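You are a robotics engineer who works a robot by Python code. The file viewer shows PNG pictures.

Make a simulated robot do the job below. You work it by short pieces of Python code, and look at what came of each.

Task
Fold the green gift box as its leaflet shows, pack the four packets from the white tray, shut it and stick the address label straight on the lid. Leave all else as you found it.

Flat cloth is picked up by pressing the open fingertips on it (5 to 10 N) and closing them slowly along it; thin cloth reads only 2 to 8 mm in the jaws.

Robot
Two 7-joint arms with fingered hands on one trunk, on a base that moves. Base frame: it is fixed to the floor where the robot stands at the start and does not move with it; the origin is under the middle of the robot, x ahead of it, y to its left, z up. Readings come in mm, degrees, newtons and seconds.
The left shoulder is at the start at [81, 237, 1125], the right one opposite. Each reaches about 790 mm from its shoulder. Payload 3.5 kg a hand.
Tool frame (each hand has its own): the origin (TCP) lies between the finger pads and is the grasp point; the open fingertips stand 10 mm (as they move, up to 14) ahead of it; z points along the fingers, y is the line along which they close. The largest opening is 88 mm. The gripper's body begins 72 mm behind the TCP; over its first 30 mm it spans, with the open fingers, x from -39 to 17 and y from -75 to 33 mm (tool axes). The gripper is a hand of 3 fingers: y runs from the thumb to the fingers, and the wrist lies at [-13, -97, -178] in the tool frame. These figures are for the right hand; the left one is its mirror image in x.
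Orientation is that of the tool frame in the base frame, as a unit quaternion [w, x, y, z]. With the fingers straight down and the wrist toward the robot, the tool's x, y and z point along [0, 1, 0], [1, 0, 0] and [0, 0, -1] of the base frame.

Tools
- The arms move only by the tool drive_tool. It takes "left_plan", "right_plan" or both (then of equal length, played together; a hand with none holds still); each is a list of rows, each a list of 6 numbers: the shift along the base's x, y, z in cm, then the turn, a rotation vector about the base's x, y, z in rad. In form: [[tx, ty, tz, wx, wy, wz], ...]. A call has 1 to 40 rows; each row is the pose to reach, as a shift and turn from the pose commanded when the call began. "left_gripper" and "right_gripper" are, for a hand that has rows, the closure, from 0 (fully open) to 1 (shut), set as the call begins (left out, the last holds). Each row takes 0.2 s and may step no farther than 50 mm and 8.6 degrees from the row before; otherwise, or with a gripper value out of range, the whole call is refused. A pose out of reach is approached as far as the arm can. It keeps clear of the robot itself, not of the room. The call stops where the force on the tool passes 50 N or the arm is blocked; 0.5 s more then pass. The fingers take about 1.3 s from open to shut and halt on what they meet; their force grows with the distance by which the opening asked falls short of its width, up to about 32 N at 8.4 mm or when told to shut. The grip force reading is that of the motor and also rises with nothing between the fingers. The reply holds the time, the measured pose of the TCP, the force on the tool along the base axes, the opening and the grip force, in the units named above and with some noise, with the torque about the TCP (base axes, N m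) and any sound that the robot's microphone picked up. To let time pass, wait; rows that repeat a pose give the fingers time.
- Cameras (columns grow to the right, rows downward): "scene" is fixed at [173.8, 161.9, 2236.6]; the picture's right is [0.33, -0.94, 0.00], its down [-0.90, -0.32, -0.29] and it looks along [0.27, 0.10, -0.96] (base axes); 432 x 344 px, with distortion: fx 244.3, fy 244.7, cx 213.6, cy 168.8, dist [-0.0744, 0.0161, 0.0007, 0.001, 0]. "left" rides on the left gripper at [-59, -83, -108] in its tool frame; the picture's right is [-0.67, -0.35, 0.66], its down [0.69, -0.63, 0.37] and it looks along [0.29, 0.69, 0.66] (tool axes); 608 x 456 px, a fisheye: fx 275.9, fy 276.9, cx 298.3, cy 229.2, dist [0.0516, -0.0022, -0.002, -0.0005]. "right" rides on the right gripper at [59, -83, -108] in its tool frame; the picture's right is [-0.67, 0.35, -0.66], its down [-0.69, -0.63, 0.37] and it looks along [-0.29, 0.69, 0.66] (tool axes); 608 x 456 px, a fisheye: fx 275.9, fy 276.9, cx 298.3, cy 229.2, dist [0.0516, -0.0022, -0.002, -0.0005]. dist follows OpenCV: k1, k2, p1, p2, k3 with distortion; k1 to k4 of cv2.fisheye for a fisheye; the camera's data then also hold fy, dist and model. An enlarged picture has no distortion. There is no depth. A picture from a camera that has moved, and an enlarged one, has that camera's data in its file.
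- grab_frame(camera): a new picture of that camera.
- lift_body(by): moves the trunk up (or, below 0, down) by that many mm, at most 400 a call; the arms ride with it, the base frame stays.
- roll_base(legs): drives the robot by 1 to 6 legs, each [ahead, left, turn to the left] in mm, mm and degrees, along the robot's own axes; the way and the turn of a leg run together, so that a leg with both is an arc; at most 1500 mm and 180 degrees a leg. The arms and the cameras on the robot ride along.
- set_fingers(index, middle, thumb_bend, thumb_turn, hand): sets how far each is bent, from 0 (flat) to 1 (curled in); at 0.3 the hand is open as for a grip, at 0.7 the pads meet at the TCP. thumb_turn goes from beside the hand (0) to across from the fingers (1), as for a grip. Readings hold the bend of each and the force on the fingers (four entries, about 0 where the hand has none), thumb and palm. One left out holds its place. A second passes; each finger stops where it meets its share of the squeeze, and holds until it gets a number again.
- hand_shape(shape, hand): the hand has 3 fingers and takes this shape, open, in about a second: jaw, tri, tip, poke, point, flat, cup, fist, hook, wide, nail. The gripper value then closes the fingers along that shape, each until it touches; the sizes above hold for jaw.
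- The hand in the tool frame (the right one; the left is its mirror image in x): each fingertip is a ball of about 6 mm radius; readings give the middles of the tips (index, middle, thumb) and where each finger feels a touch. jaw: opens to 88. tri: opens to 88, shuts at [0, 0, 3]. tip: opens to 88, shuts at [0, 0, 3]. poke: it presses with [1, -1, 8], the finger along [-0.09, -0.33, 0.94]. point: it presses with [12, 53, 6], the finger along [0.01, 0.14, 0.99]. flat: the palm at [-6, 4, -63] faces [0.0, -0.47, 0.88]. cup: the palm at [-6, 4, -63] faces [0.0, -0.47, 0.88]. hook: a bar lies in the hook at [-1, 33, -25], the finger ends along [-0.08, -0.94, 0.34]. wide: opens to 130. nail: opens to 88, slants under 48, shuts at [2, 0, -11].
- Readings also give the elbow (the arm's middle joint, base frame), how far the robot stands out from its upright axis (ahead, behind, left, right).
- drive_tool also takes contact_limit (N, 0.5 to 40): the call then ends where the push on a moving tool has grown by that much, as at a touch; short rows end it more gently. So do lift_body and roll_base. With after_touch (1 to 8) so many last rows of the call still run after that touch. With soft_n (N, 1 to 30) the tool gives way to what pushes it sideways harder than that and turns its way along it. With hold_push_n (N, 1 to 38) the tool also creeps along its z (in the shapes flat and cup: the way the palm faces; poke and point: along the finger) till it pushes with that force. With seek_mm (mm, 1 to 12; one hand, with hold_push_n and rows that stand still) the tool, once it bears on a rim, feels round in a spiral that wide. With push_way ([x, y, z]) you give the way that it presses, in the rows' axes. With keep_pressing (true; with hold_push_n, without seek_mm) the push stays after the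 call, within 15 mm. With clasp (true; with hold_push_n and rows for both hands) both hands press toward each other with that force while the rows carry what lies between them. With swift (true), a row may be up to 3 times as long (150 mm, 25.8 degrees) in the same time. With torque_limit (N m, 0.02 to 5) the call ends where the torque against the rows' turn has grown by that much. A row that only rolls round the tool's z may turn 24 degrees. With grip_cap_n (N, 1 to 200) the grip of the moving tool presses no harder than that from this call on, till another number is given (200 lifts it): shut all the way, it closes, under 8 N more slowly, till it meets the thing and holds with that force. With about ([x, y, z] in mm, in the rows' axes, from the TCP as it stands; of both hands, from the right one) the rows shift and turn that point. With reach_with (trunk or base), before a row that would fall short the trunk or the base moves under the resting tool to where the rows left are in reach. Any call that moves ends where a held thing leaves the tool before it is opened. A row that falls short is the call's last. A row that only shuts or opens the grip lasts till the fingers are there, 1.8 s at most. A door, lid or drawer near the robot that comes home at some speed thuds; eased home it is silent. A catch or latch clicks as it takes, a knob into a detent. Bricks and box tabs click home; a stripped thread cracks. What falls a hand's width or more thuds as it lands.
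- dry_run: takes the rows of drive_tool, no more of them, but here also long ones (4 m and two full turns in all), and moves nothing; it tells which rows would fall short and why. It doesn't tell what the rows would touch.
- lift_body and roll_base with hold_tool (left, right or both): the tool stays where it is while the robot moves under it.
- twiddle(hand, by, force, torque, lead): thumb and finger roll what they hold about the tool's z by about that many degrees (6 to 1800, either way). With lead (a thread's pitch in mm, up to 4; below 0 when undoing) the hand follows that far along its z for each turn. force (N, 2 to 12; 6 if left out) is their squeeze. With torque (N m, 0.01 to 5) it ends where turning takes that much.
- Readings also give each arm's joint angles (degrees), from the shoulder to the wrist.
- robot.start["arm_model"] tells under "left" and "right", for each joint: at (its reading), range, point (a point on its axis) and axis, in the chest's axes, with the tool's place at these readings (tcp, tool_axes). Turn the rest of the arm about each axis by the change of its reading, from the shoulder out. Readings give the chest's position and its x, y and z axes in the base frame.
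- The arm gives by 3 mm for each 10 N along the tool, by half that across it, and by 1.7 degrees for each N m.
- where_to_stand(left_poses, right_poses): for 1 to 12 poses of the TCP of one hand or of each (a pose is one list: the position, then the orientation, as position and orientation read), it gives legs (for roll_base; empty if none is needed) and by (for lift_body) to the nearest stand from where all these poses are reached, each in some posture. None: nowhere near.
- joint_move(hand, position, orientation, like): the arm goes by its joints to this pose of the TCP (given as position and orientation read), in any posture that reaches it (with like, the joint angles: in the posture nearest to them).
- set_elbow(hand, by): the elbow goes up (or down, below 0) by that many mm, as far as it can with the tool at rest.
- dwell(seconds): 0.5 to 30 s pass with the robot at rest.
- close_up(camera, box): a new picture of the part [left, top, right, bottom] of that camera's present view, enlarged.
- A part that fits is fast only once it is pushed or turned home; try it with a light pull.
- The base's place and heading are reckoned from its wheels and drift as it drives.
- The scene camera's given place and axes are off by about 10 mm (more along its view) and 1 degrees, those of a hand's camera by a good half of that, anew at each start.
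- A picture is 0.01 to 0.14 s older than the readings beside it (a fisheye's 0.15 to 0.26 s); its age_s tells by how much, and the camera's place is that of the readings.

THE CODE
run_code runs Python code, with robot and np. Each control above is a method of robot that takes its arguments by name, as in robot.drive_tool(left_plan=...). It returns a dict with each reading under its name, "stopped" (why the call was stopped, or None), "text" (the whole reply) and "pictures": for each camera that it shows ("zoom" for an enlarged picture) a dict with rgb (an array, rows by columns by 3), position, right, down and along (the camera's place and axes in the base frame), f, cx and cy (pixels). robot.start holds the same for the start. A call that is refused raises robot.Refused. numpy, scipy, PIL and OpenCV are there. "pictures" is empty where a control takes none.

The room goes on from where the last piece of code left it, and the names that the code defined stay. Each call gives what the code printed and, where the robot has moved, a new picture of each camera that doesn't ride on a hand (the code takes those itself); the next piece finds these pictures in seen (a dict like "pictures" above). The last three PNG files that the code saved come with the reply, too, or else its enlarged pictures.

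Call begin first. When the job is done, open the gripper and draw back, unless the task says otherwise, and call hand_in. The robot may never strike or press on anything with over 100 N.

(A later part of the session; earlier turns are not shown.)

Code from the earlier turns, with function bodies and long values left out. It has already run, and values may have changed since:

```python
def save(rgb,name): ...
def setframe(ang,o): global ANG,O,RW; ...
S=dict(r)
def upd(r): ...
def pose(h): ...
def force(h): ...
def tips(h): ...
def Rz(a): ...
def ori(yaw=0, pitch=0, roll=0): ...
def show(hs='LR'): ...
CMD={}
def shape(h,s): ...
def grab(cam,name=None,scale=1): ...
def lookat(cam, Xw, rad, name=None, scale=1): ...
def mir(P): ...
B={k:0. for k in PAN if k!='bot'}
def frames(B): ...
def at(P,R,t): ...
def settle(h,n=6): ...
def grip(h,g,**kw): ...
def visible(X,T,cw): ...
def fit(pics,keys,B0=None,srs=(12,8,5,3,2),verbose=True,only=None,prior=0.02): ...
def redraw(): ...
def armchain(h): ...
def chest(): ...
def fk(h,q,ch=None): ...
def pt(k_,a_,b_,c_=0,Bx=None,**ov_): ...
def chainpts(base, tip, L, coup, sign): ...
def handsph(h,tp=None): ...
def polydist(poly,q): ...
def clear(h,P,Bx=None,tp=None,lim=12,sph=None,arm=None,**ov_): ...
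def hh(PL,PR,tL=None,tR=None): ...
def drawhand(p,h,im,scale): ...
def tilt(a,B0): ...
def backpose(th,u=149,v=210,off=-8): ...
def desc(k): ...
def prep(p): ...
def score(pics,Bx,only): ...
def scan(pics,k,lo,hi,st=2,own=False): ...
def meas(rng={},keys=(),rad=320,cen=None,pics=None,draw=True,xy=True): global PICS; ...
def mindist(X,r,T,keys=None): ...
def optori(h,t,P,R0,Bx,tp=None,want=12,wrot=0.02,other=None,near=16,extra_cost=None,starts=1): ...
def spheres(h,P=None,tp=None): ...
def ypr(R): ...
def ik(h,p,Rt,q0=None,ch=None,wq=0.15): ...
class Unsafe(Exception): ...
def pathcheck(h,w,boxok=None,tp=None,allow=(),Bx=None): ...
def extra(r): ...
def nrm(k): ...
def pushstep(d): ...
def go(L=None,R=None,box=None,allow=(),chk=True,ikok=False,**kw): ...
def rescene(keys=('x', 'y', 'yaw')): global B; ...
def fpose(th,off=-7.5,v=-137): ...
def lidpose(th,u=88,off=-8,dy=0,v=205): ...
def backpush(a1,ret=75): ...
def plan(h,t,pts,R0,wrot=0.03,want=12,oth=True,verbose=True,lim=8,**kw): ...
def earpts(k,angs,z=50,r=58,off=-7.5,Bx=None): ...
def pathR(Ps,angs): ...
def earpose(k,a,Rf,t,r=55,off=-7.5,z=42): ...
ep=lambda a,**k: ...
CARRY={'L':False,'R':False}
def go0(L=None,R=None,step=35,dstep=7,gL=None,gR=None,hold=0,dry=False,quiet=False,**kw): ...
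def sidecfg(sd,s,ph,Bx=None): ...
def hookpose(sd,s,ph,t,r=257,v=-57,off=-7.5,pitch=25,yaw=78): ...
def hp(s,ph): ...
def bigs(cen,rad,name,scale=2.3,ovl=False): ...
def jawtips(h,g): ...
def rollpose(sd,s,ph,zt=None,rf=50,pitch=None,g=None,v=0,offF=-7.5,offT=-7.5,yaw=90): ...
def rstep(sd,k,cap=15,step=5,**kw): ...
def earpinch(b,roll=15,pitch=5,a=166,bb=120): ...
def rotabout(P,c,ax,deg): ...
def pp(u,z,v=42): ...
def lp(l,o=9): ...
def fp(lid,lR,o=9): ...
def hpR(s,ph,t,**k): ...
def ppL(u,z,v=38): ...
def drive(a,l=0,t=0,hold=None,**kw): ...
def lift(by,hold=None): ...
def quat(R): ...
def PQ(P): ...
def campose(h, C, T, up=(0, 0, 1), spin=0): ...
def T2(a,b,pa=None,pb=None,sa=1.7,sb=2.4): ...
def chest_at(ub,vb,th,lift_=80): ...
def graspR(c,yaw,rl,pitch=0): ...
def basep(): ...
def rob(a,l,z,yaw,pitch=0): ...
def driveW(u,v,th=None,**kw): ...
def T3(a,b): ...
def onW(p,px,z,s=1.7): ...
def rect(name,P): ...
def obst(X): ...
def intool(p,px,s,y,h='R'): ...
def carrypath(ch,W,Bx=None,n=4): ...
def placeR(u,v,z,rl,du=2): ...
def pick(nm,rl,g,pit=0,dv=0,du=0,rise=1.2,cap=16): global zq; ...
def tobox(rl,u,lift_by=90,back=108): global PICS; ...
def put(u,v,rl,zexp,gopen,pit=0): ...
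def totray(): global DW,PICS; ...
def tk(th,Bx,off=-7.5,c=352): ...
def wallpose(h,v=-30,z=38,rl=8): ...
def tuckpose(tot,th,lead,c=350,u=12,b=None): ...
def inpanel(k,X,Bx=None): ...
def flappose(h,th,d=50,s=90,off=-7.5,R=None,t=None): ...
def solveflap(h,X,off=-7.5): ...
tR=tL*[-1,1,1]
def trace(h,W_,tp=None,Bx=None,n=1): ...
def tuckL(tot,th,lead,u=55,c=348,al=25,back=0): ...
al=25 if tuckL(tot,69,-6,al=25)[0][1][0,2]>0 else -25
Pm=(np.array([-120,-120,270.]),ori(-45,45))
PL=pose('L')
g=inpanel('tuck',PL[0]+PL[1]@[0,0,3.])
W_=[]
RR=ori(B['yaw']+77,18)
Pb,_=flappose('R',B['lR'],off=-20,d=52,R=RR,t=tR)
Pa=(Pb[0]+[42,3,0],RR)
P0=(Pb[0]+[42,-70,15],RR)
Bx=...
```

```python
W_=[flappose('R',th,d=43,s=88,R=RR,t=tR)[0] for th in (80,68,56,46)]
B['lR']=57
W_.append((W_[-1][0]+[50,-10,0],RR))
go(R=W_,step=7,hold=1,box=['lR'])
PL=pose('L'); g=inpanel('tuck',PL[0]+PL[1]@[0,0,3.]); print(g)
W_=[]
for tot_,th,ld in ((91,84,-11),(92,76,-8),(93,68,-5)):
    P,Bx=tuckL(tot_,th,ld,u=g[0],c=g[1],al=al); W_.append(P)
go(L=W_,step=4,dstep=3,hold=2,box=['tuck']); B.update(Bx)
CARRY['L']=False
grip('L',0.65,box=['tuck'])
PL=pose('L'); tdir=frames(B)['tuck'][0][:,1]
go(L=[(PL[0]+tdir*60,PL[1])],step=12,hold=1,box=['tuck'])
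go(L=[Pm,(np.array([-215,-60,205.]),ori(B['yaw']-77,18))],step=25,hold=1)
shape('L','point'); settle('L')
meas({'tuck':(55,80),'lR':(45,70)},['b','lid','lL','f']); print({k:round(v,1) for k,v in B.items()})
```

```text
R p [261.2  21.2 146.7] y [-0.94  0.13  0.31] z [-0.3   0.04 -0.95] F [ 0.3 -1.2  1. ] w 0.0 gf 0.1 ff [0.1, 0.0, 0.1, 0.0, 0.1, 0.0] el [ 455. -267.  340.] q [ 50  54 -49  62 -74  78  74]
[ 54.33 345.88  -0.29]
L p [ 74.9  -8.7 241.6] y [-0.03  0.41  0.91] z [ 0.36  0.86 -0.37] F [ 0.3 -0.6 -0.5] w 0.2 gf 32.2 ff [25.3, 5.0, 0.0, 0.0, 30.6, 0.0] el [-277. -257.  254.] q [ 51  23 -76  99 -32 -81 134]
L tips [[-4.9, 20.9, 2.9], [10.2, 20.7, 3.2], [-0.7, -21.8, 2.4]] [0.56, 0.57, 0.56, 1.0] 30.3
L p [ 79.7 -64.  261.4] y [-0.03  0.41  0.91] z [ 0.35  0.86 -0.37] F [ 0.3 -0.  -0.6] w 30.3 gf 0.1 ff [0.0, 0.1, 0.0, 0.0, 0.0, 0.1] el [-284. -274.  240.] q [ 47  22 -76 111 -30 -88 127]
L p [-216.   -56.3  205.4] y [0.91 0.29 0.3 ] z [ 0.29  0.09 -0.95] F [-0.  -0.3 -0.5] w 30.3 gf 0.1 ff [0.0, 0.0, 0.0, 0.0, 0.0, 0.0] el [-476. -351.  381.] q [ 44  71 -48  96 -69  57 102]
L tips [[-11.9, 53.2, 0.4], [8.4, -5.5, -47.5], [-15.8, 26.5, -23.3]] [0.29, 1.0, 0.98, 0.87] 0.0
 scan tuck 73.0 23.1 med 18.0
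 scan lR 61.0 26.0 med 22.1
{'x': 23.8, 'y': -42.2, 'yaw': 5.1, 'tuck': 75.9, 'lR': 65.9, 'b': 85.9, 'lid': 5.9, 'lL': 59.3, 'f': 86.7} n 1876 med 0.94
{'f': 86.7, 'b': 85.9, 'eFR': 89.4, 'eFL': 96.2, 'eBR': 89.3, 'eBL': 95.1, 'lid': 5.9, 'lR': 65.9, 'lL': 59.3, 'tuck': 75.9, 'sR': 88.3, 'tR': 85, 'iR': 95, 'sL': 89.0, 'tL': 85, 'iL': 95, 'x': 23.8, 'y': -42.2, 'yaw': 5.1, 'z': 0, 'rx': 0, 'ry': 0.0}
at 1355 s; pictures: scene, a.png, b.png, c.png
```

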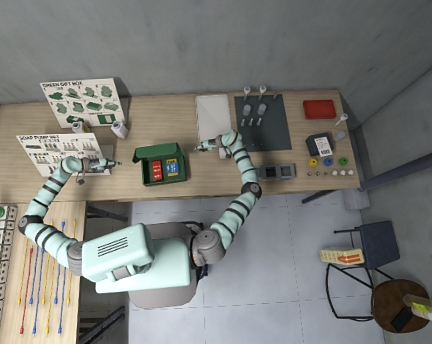

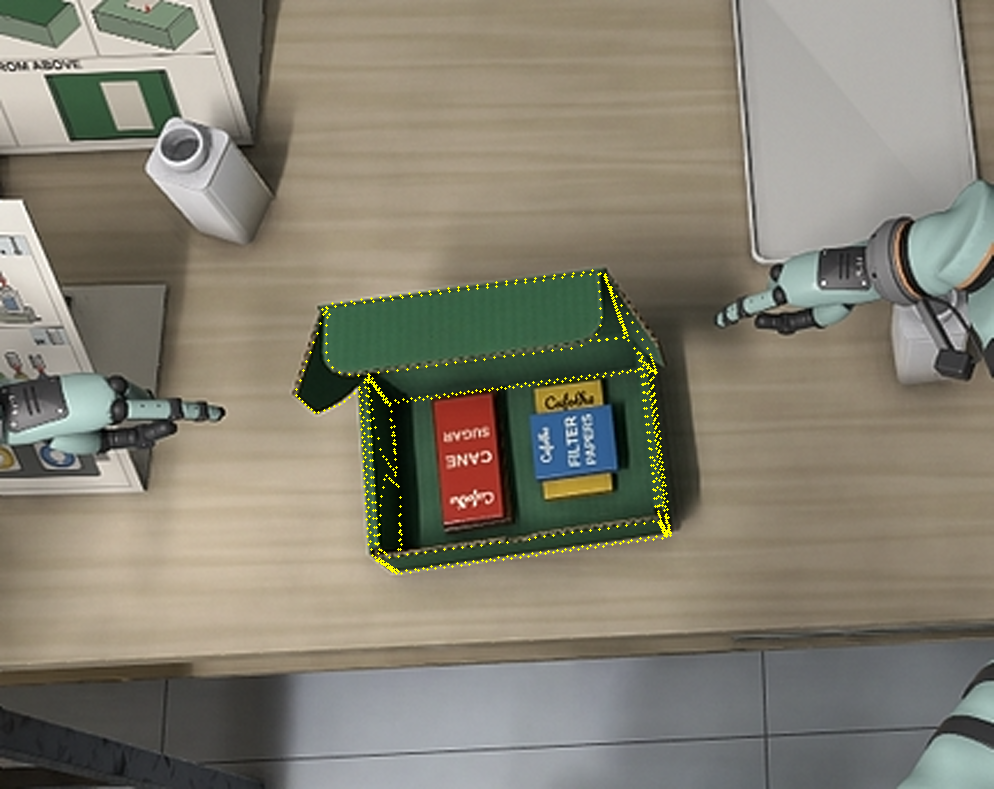

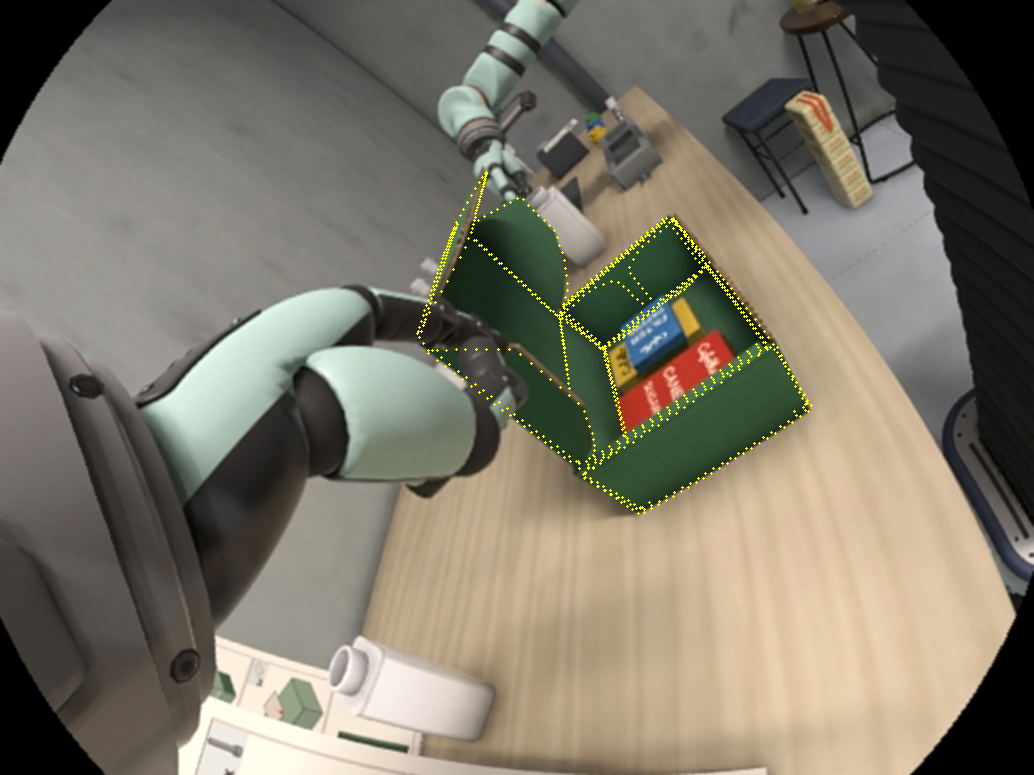

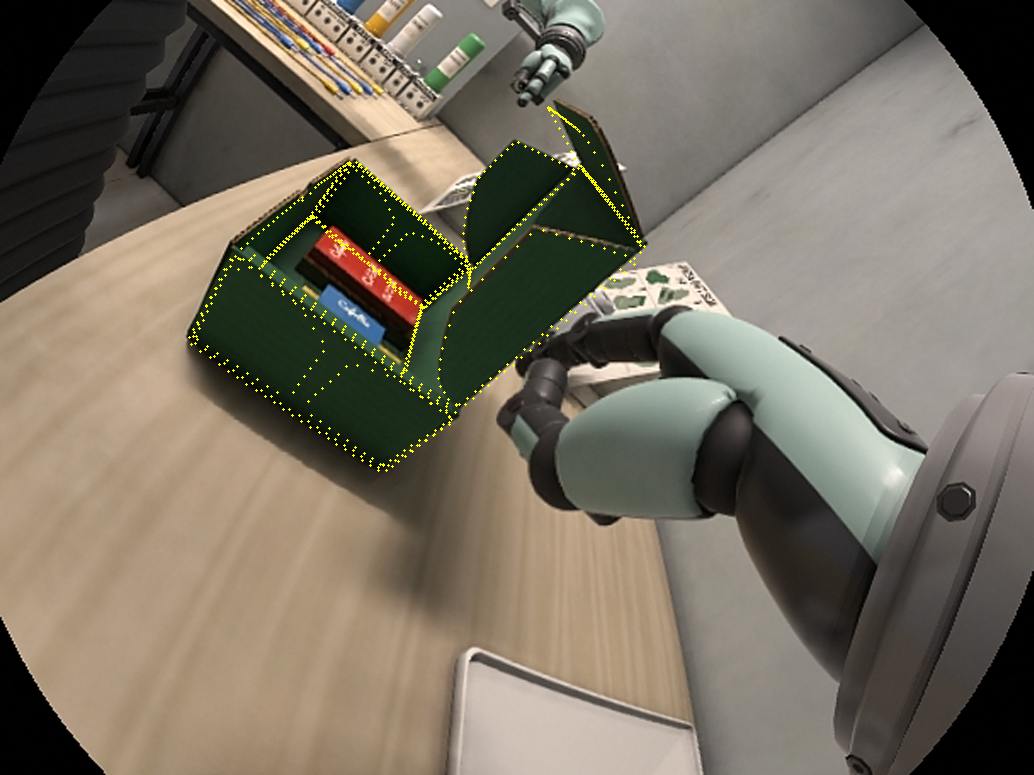

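```python
import inspect
c=np.array([25,-45,140.])
pa=lookat('right',c,140); save(pa['rgb'],'a.png'); pb=lookat('left',c,150); save(pb['rgb'],'b.png'); print(pa['rgb'].shape,pb['rgb'].shape)
pc=lookat('scene',c,170); save(pc['rgb'],'c.png')
```

```text
(608, 608, 3) (608, 608, 3)
at 1355 s; pictures: a.png, b.png, c.png
```

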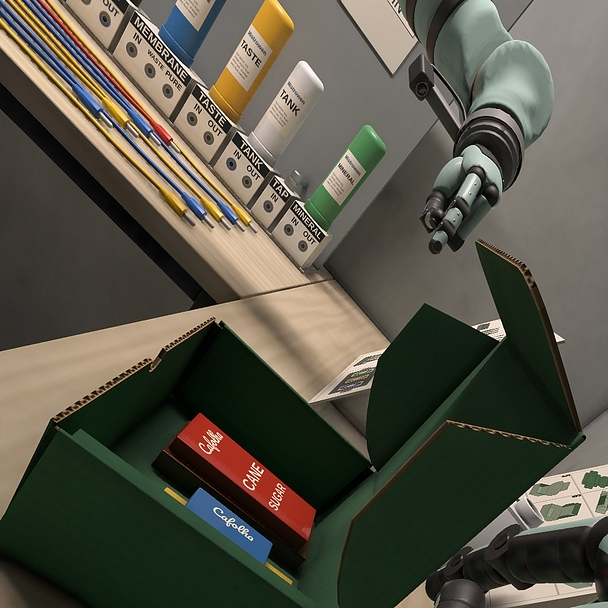

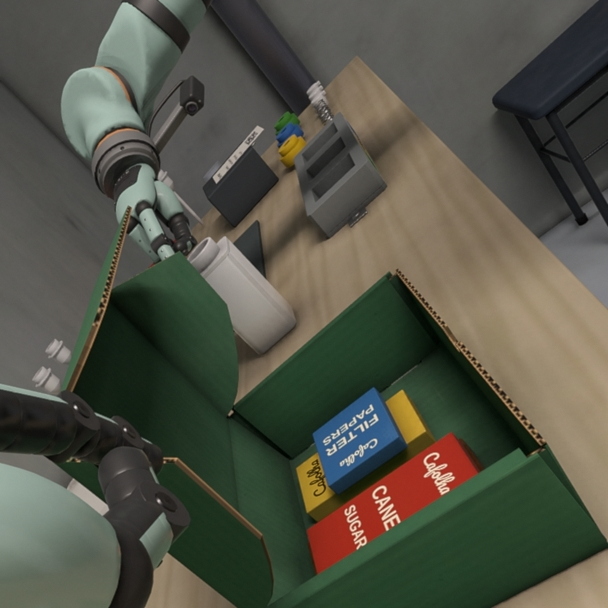

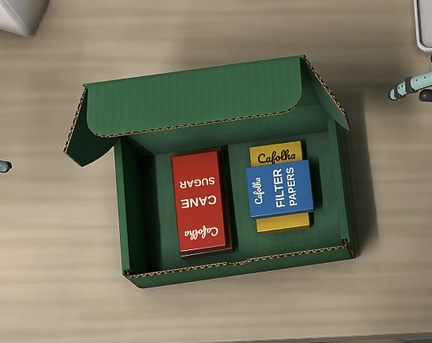

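```python
B['tuck']=68
PICS=[lookat('scene',np.array([25,-10,100]),250),grab('left'),grab('right')]
B.update(fit(PICS[1:],['x','y','yaw','b','lid','tuck','lL','lR','f'],srs=(5,4,3,2),prior=0.1))
tL=np.array(S['left_fingertips'][0]); tR=np.array(S['right_fingertips'][0])
def both(thL,thR,tot=None,b=None,d=33,s=103,pitch=26,yw=80,off=-7.5):
    Bx={**B,'lL':thL,'lR':thR}
    if b is not None: Bx['b']=b
    if tot is not None: Bx['lid']=tot-Bx['b']
    out=[]
    for h,sx,t in (('L',-1,tL),('R',1,tR)):
        out.append(at(pt('l'+h,sx*(106+d),149.5+s,off,Bx=Bx),ori(B['yaw']+sx*yw,pitch),t))
    return out[0],out[1],Bx
q={'L':None,'R':None}
for a in ((B['lL'],B['lR'],None,None),(94,94,None,None),(94,94,110,88),(94,94,130,88),(94,94,148,88)):
    PL,PR,Bx=both(*a)
    for h,P in (('L',PL),('R',PR)):
        q[h],e,er,J=ik(h,*P,q[h]); print(a[2],h,P[0].round(),q[h].round(),round(e),clear(h,P,Bx=Bx,arm=J,lim=25))
```

```text
{'x': 23.9, 'y': -44.3, 'yaw': 4.7, 'b': 84.4, 'lid': 8.4, 'tuck': 68.6, 'lL': 58.2, 'lR': 62.2, 'f': 88.4} n 1256 med 0.83
None L [-159.   -1.  153.] [ 46.  52. -49.  75. -67.  60.  86.] 0 {'lL:ixT': 0, 'lL:ix': 5, 'lL:thT': 23}
None R [196.  26. 153.] [ 50.  47. -47.  60. -71.  77.  72.] 0 {'lR:ixT': 0, 'lR:ix': 5}
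None L [-140.   -9.  152.] [ 46.  51. -50.  79. -68.  57.  90.] 0 {'lL:ixT': 0, 'lL:ix': 6}
None R [179.  16. 152.] [ 49.  47. -47.  65. -71.  73.  77.] 0 {'lR:ixT': 0, 'lR:ix': 5}
110 L [-137.  -42.  137.] [ 41.  54. -49.  87. -68.  52.  93.] 0 {'lL:ixT': 0, 'lL:ix': 6, 'lid:ix': 23, 'lid:ixT': 23}
110 R [182. -16. 137.] [ 43.  50. -46.  75. -71.  68.  79.] 0 {'lR:ixT': 0, 'lR:ix': 5, 'lid:ix': 23, 'lid:ixT': 23}
130 L [-135.  -67.  109.] [ 36.  54. -50.  90. -68.  48.  92.] 0 {'lL:ixT': 0, 'lL:ix': 5, 'lid:ix': 19, 'lid:ixT': 20}
130 R [184. -41. 109.] [ 38.  51. -45.  78. -71.  65.  78.] 0 {'lR:ixT': 0, 'lR:ix': 5, 'lid:ix': 19, 'lid:ixT': 19}
148 L [-134.  -80.   78.] [ 33.  53. -50.  89. -68.  47.  88.] 0 {'lL:ixT': 0, 'lL:ix': 5, 'lid:ix': 16, 'lid:ixT': 17, 'tL:ixT': 17, 'iL:ixT': 17, 'sL:ixT': 18, 'eFL:ixT': 23}
148 R [185. -55.  78.] [ 35.  50. -46.  77. -71.  64.  75.] 0 {'lR:ixT': 0, 'lR:ix': 5, 'lid:ix': 16, 'lid:ixT': 17, 'tR:ixT': 17, 'iR:ixT': 17, 'sR:ixT': 18, 'eFR:ixT': 23}
at 1355 s; pictures: 1839_zoom.png
```

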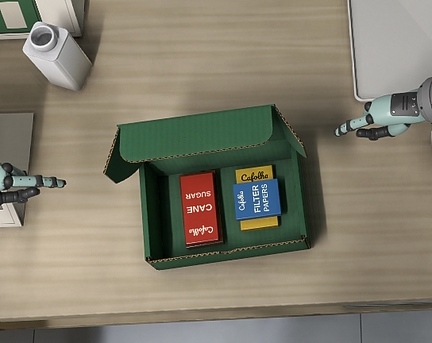

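```python
PL,PR,_=both(B['lL'],B['lR'],off=-24,d=35)
go(L=PL,R=PR,step=15,hold=2)
a0,a1=B['lL'],B['lR']; WL=[];WR=[]
for f_ in (0,0.25,0.5,0.75,1):
    PL,PR,Bx=both(a0+(94-a0)*f_,a1+(94-a1)*f_,d=35-2*f_); WL.append(PL); WR.append(PR)
go(L=WL,R=WR,step=4,hold=3,box=['lL','lR']); B.update(Bx)
meas({},['b','lid','tuck','lL','lR'],rad=230); print(solveflap('L',tips('L')[0]),solveflap('R',tips('R')[0]))
```

```text
L p [-172.5    4.2  151.2] y [0.87 0.22 0.44] z [ 0.43  0.11 -0.9 ] F [-0.1 -0.2  0. ] w 0.0 gf 0.0 ff [0.0, 0.1, 0.0, 0.1, 0.0, 0.0] el [-418. -299.  320.] q [ 47  52 -49  73 -66  63  83]
R p [210.6  35.3 153.4] y [-0.9   0.08  0.43] z [-0.43  0.04 -0.9 ] F [ 0.4  0.4 -0.2] w 0.0 gf 0.1 ff [0.0, 0.1, 0.1, 0.0, 0.1, 0.0] el [ 423. -247.  325.] q [ 52  47 -48  56 -70  80  69]
L p [-142.3  -10.5  153.6] y [0.87 0.24 0.44] z [ 0.42  0.11 -0.9 ] F [-3.4 -0.1 -0.4] w 0.0 gf 0.1 ff [3.2, 0.0, 0.1, 0.0, 0.0, 0.0] el [-417. -303.  320.] q [ 46  52 -50  80 -67  56  91]
R p [179.6  17.8 153. ] y [-0.9   0.08  0.43] z [-0.43  0.04 -0.9 ] F [ 3.7  1.1 -0.4] w 0.0 gf 0.1 ff [3.5, 0.0, 0.0, 0.1, 0.0, 0.0] el [ 429. -256.  319.] q [ 49  47 -47  66 -71  73  77]
{'x': 21.9, 'y': -43.5, 'yaw': 5.3, 'b': 86.4, 'lid': 7.7, 'tuck': 70.4, 'lL': 96.6, 'lR': 93.8} n 1744 med 0.87
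(np.float64(94.75), np.float64(28.127791547511436), np.float64(102.79281851213588)) (np.float64(89.5), np.float64(29.298961669019008), np.float64(103.9075793362932))
at 1361 s; pictures: scene, a.png, b.png, c.png
```

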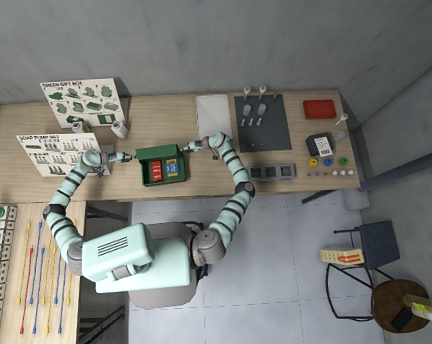

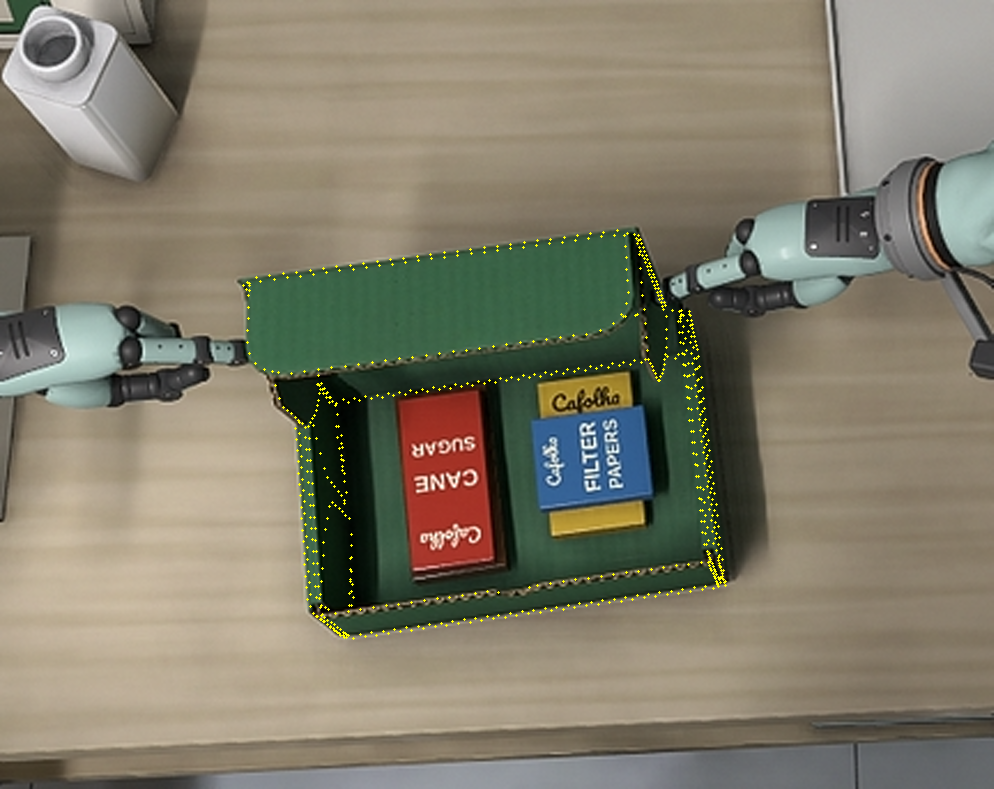

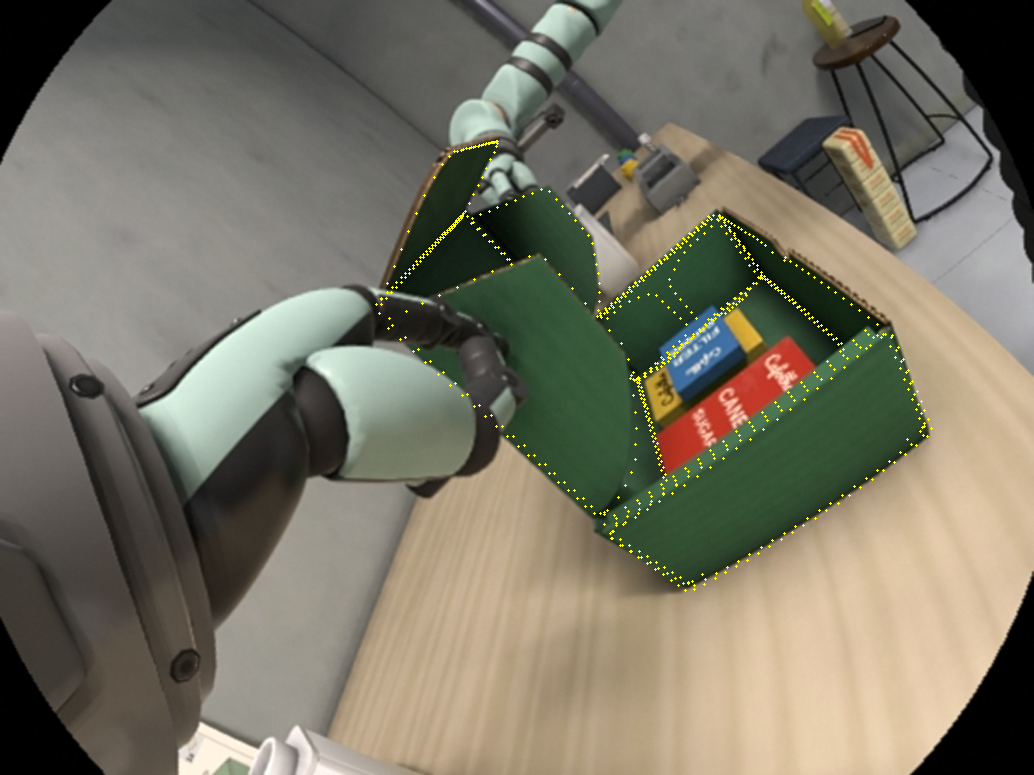

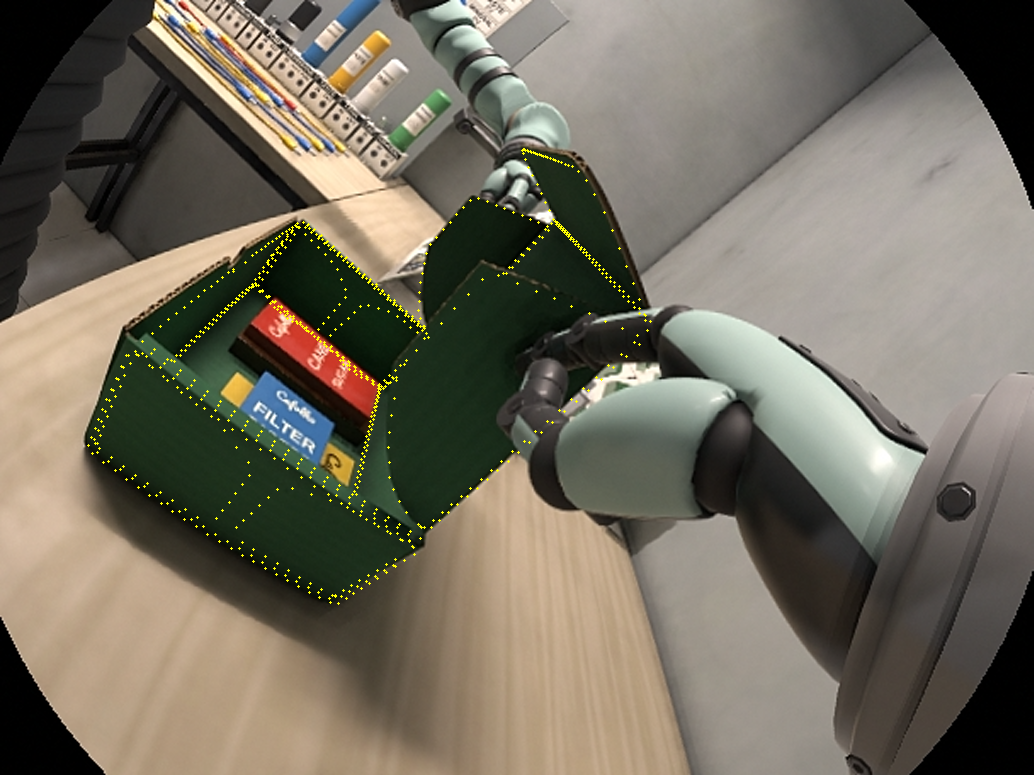

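```python
CL,CR=CMD.get('L',pose('L')),CMD.get('R',pose('R'))
xL=inpanel('lid',CL[0]+CL[1]@tL); xR=inpanel('lid',CR[0]+CR[1]@tR); print(xL,xR)
xR[0]-=0.8
def lidto(tot,b):
    Bx={**B,'b':b,'lid':tot-b}
    return at(pt('lid',*xL,Bx=Bx),CL[1],tL),at(pt('lid',*xR,Bx=Bx),CR[1],tR),Bx
WL=[];WR=[]
for tot,b in ((99,87),(104,87.5),(109,88),(114,88)):
    PL,PR,Bx=lidto(tot,b); WL.append(PL); WR.append(PR)
go(L=WL,R=WR,step=3.5,hold=3,box=True); B.update(Bx)
meas({'lid':(5,35),'y':(-60,-36)},['b','tuck','lL','lR'],rad=230); print(solveflap('L',tips('L')[0]),solveflap('R',tips('R')[0]))
```

```text
[-108.72  252.82   28.35] [113.63 252.98  30.68]
  > heard: click, click
L p [-137.8  -44.9  136.2] y [0.87 0.23 0.44] z [ 0.43  0.11 -0.9 ] F [-2.7  0.1  1.4] w 0.0 gf 0.0 ff [1.9, 0.0, 0.0, 0.0, 0.0, 0.1] el [-433. -327.  310.] q [ 41  55 -50  88 -67  51  94]
R p [180.4 -15.2 134.4] y [-0.9   0.08  0.43] z [-0.43  0.04 -0.9 ] F [ 1.1  1.4 -0.3] w 80.5 gf 0.0 ff [1.6, 0.0, 0.0, 0.0, 0.1, 0.0] el [ 451. -282.  306.] q [ 43  50 -46  75 -70  68  80]
 scan lid 21.0 72.9 med 34.1
 scan y -48.0 323.6 med 266.0
{'x': 21.9, 'y': -49.4, 'yaw': 5.2, 'lid': 17.1, 'b': 88.7, 'tuck': 70.6, 'lL': 101.1, 'lR': 94.6} n 1569 med 0.84
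(np.float64(93.5), np.float64(36.11028134120278), np.float64(98.78345095641981)) (np.float64(91.5), np.float64(35.613988803070896), np.float64(96.21292877919498))
at 1365 s; pictures: scene, a.png, b.png, c.png
```

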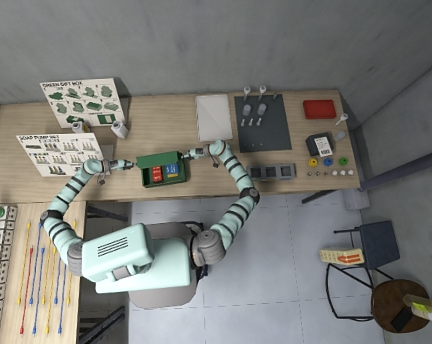

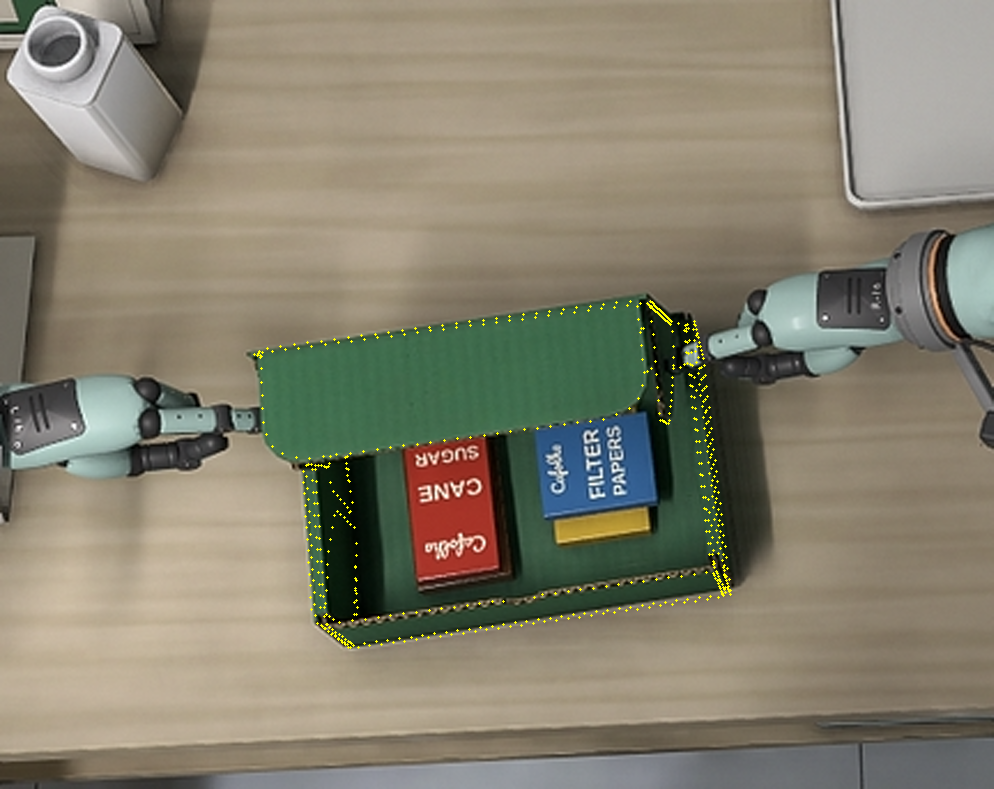

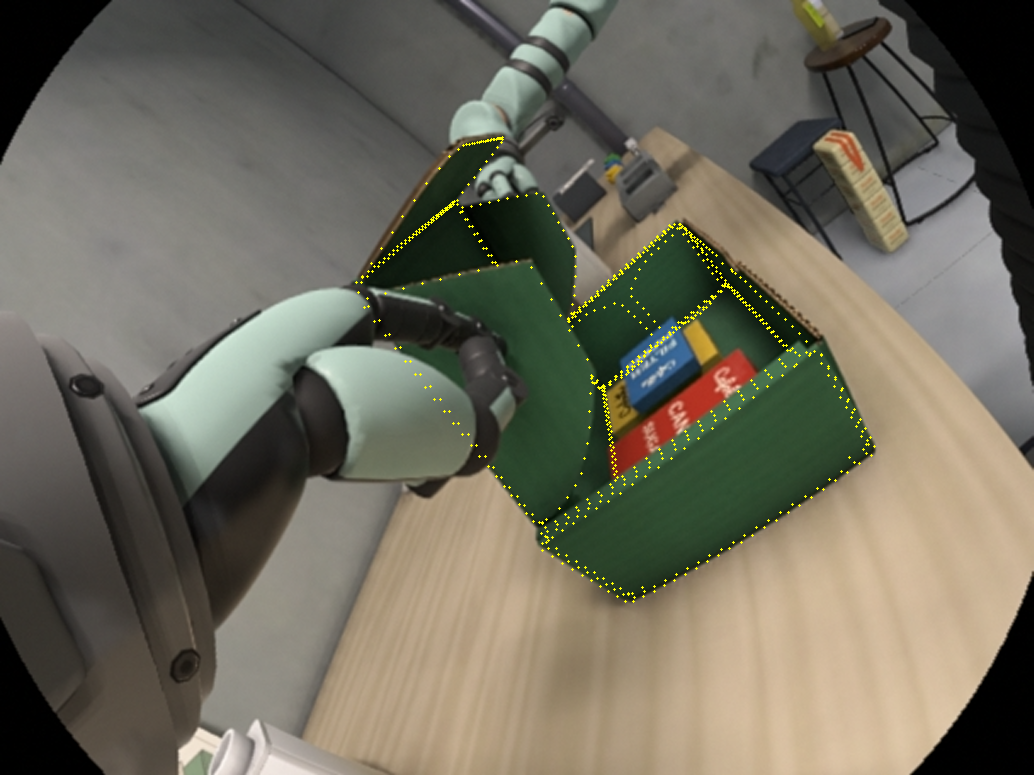

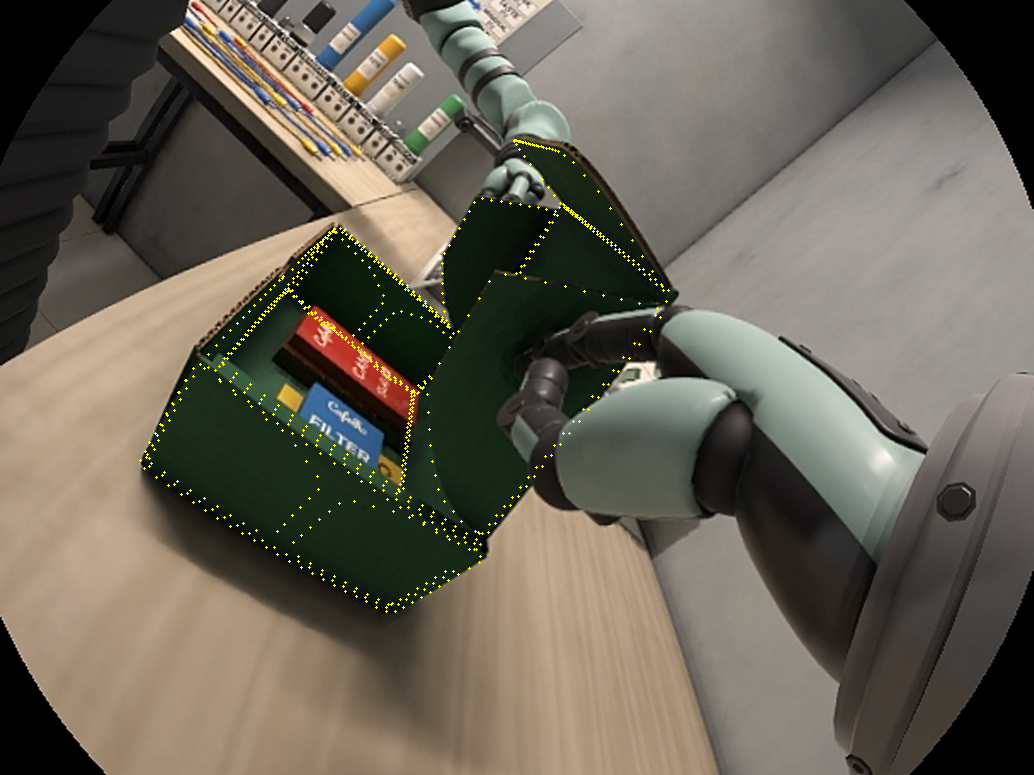

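```python
r=upd(robot.dwell(seconds=1.0)); print(RW.T@np.array(S['left_mean force']) if 'left_mean force' in r else None, RW.T@np.array(S['right_mean force']) if 'right_mean force' in r else None, force('L'),force('R'))
q={'L':None,'R':None}
for pitch in (40,50):
  for a in ((60,60,100,87),(96,96,100,88),(96,96,125,88),(96,96,150,88)):
    PL,PR,Bx=both(*a,d=19,s=118,pitch=pitch,yw=76)
    for h,P in (('L',PL),('R',PR)):
        q[h],e,er,J=ik(h,*P,q[h]); print(pitch,a[2],h,P[0].round(),q[h].round(),round(e),{k:v for k,v in clear(h,P,Bx=Bx,arm=J,lim=25).items() if not k.startswith('l')})
```

```text
[-1.81  0.1   0.29] [ 1.62  0.48 -0.33] [-1.39  0.04  0.6 ] [1.31 0.54 0.  ]
40 100 L [-147.  -16.  155.] [ 35.  49. -39.  79. -58.  55.  79.] 0 {}
40 100 R [181.  13. 154.] [ 41.  44. -39.  63. -62.  74.  67.] 0 {}
40 100 L [-135.  -23.  153.] [ 34.  49. -39.  82. -58.  53.  81.] 0 {'tuck:ix': 24, 'tuck:ixT': 24}
40 100 R [171.   4. 153.] [ 40.  45. -38.  67. -62.  71.  69.] 0 {}
40 125 L [-131.  -67.  126.] [ 26.  50. -38.  90. -58.  48.  80.] 0 {'tuck:ix': 24, 'tuck:ixT': 24}
40 125 R [175. -39. 126.] [ 31.  47. -37.  77. -61.  66.  69.] 0 {'tuck:ix': 25, 'tuck:ixT': 25}
40 150 L [-129.  -95.   83.] [ 20.  48. -38.  89. -58.  48.  73.] 0 {}
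40 150 R [178. -68.  82.] [ 26.  46. -37.  77. -61.  66.  64.] 0 {}
50 100 L [-140.  -14.  148.] [ 31.  42. -33.  72. -53.  62.  65.] 0 {}
50 100 R [175.  14. 148.] [ 40.  39. -35.  55. -58.  81.  55.] 0 {'botR:wrist': 3, 'botR:fore': 5, 'botR:flange': 15}
50 100 L [-129.  -21.  147.] [ 30.  42. -33.  75. -53.  59.  67.] 0 {}
50 100 R [165.   5. 147.] [ 38.  39. -35.  59. -58.  78.  58.] 0 {'botR:wrist': 5, 'botR:fore': 8}
50 125 L [-125.  -64.  119.] [ 22.  43. -33.  83. -53.  56.  65.] 0 {}
50 125 R [169. -38. 119.] [ 29.  41. -34.  69. -57.  74.  57.] 0 {'botR:wrist': 25}
50 150 L [-123.  -93.   76.] [ 17.  40. -33.  81. -53.  58.  58.] 0 {}
50 150 R [171. -67.  76.] [ 24.  40. -34.  67. -57.  75.  50.] 0 {}
at 1366 s; pictures: scene
```

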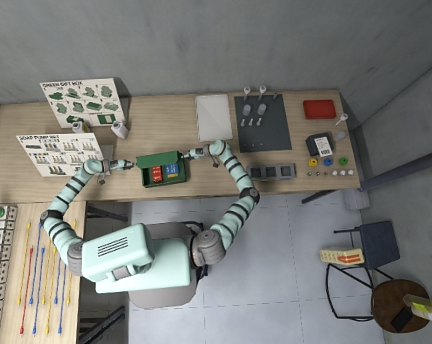

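```python
CL,CR=pose('L'),pose('R'); ux=Rz(B['yaw'])@[1,0,0]; vy=Rz(B['yaw'])@[0,1,0]
WL=[(CL[0]-ux*a+vy*b_,CL[1]) for a,b_ in ((8,1),(18,6),(45,10))]; WR=[(CR[0]+ux*a+vy*b_,CR[1]) for a,b_ in ((8,1),(18,6),(45,10))]
B['lL']=62;B['lR']=62
go(L=WL,R=WR,step=5,hold=2,box=True)
meas({'lid':(0,25),'lL':(50,90),'lR':(50,90)},['b','tuck'],rad=230); print({k:round(v,1) for k,v in B.items()})
```

```text
L p [-183.5  -38.7  137.7] y [0.87 0.24 0.43] z [ 0.42  0.11 -0.9 ] F [ 0.4 -0.3  0.3] w 0.0 gf 0.1 ff [0.1, 0.0, 0.0, 0.0, 0.0, 0.0] el [-442. -336.  316.] q [ 39  58 -47  83 -64  58  85]
R p [222.5  -0.3 134.6] y [-0.9   0.08  0.43] z [-0.43  0.04 -0.9 ] F [-0.6  0.3  1.5] w 80.5 gf 0.0 ff [0.0, 0.0, 0.1, 0.0, 0.0, 0.0] el [ 454. -277.  318.] q [ 45  51 -46  66 -69  76  71]
 scan lid 12.0 88.2 med 31.5
 scan lL 74.0 17.5 med 14.1
 scan lR 72.0 24.6 med 16.3
{'x': 21.3, 'y': -49.4, 'yaw': 5.3, 'lid': 9.3, 'lL': 73.9, 'lR': 72.1, 'b': 90.6, 'tuck': 70.5} n 1634 med 0.83
{'f': 88.4, 'b': 90.6, 'eFR': 89.4, 'eFL': 96.2, 'eBR': 89.3, 'eBL': 95.1, 'lid': 9.3, 'lR': 72.1, 'lL': 73.9, 'tuck': 70.5, 'sR': 88.3, 'tR': 85, 'iR': 95, 'sL': 89.0, 'tL': 85, 'iL': 95, 'x': 21.3, 'y': -49.4, 'yaw': 5.3, 'z': 0, 'rx': 0, 'ry': 0.0}
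at 1369 s; pictures: scene, a.png, b.png, c.png
```

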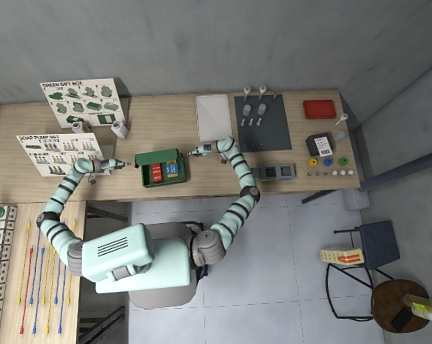

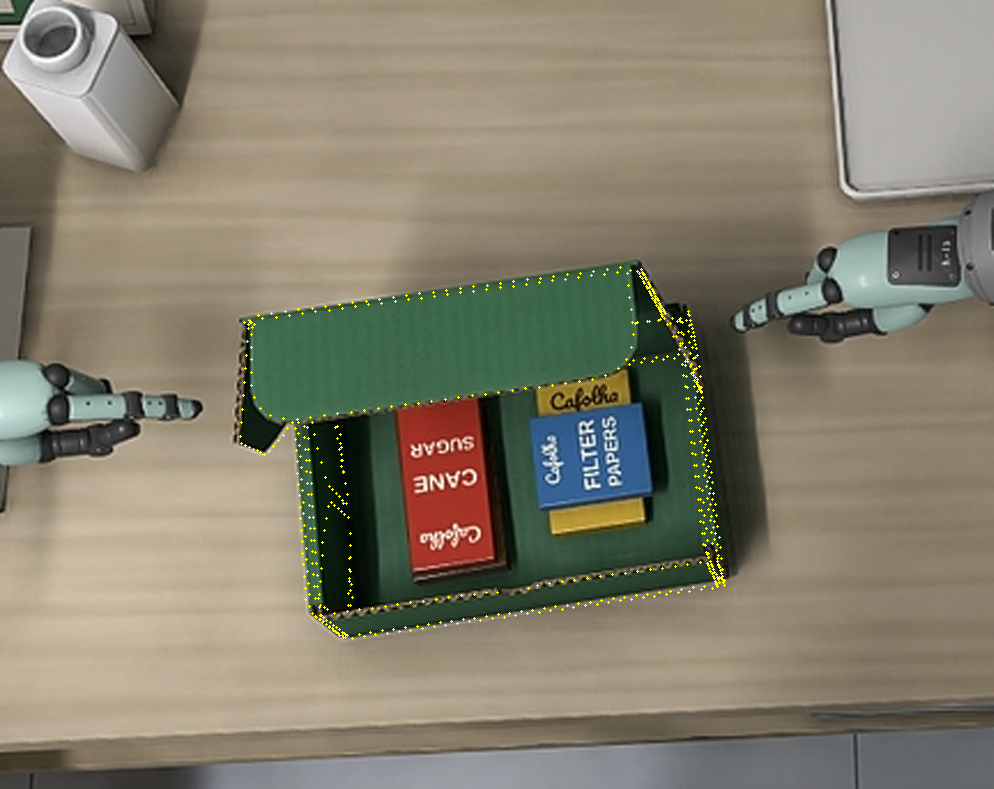

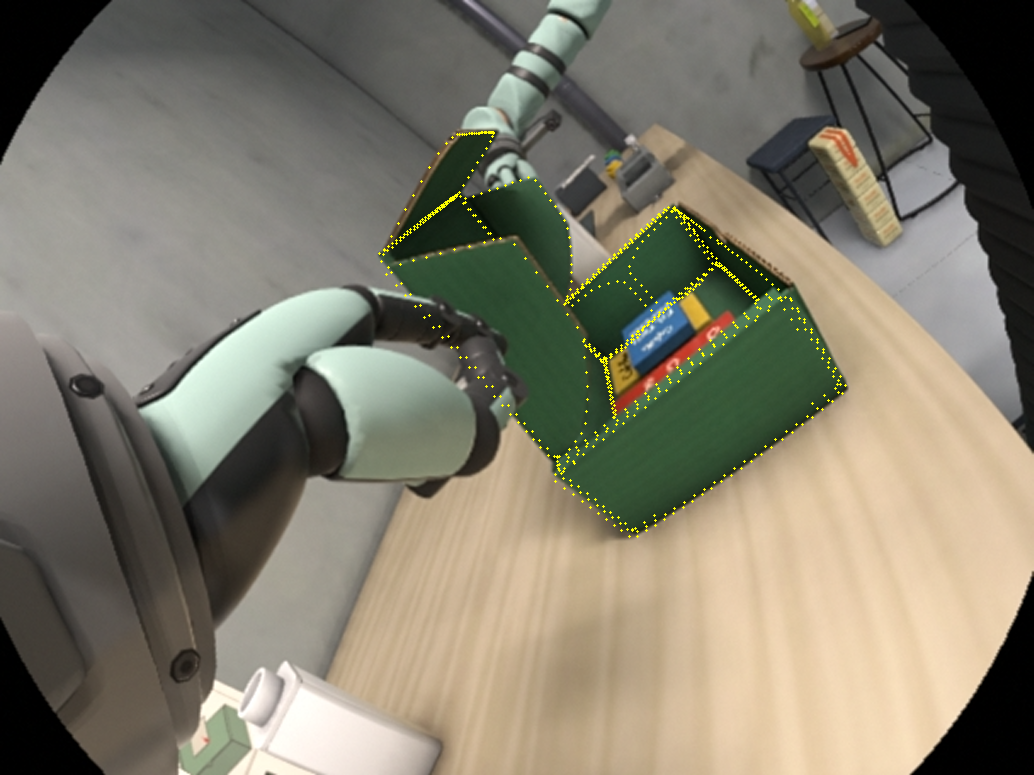

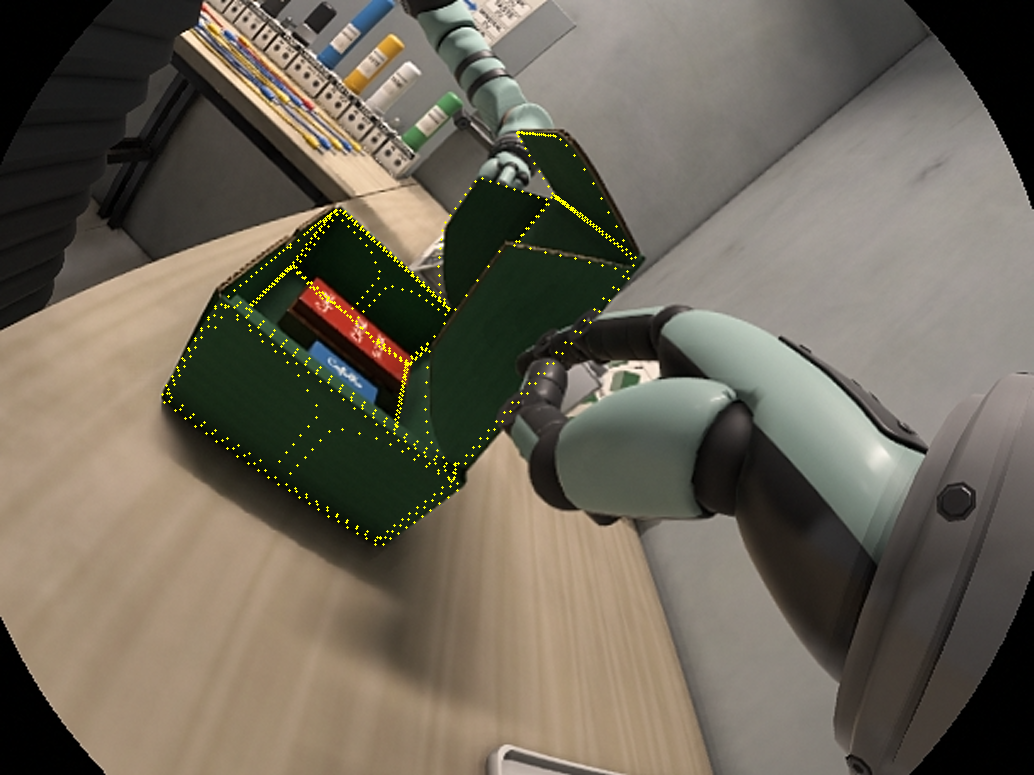

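```python
B.update(fit(PICS[1:],['x','y','yaw','b','lid','tuck','lL','lR','f'],srs=(4,3,2),prior=0.1))
KW=dict(d=20,s=118,pitch=40,yw=76)
PL,PR,_=both(B['lL'],B['lR'],off=-24,**KW)
go(L=PL,R=PR,step=12,dstep=4,hold=2)
a0,a1=B['lL'],B['lR']; WL=[];WR=[]
for f_ in (0,0.5,1):
    PL,PR,Bx=both(a0+(95-a0)*f_,a1+(95-a1)*f_,**KW); WL.append(PL); WR.append(PR)
go(L=WL,R=WR,step=3,hold=3,box=['lL','lR']); B.update(Bx)
meas({'lL':(80,110),'lR':(80,110)},['b','lid','tuck'],rad=230); print(solveflap('L',tips('L')[0]),solveflap('R',tips('R')[0]))
```

```text
{'x': 21.9, 'y': -50.1, 'yaw': 4.8, 'b': 88.2, 'lid': 13.2, 'tuck': 69.8, 'lL': 81.6, 'lR': 70.3, 'f': 86.3} n 1121 med 0.68
L p [-157.6  -22.8  155. ] y [0.72 0.25 0.65] z [ 0.61  0.21 -0.76] F [-0.3 -0.5  0.3] w 0.0 gf 0.1 ff [0.0, 0.1, 0.1, 0.0, 0.0, 0.0] el [-428. -342.  280.] q [ 34  51 -39  81 -55  56  77]
R p [194.1  12.6 154.8] y [-0.76  0.12  0.64] z [-0.64  0.1  -0.77] F [ 0.1 -0.5 -0.6] w 80.5 gf 0.0 ff [0.1, 0.1, 0.1, 0.0, 0.1, 0.1] el [ 443. -280.  288.] q [ 41  46 -39  64 -60  74  66]
L p [-136.7  -27.5  153. ] y [0.72 0.25 0.65] z [ 0.62  0.2  -0.76] F [-2.3 -0.3 -0.9] w 0.0 gf 0.0 ff [2.5, 0.0, 0.0, 0.0, 0.0, 0.0] el [-418. -345.  275.] q [ 33  49 -39  83 -58  53  80]
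R p [171.9  -0.7 152.4] y [-0.75  0.12  0.65] z [-0.64  0.1  -0.76] F [ 2.7  1.1 -0.1] w 0.1 gf 0.0 ff [3.1, 0.0, 0.0, 0.1, 0.0, 0.0] el [ 443. -289.  281.] q [ 39  46 -39  70 -60  69  70]
 scan lL 94.0 18.9 med 15.6
 scan lR 98.0 23.9 med 19.6
{'x': 20.6, 'y': -49.6, 'yaw': 5.3, 'lL': 93.7, 'lR': 96.4, 'b': 88.5, 'lid': 13.8, 'tuck': 70.0} n 1605 med 0.78
(np.float64(89.25), np.float64(18.725777208741647), np.float64(119.23203350349036)) (np.float64(90.75), np.float64(21.080774084033905), np.float64(118.61032058874298))
at 1373 s; pictures: scene, a.png, b.png, c.png
```

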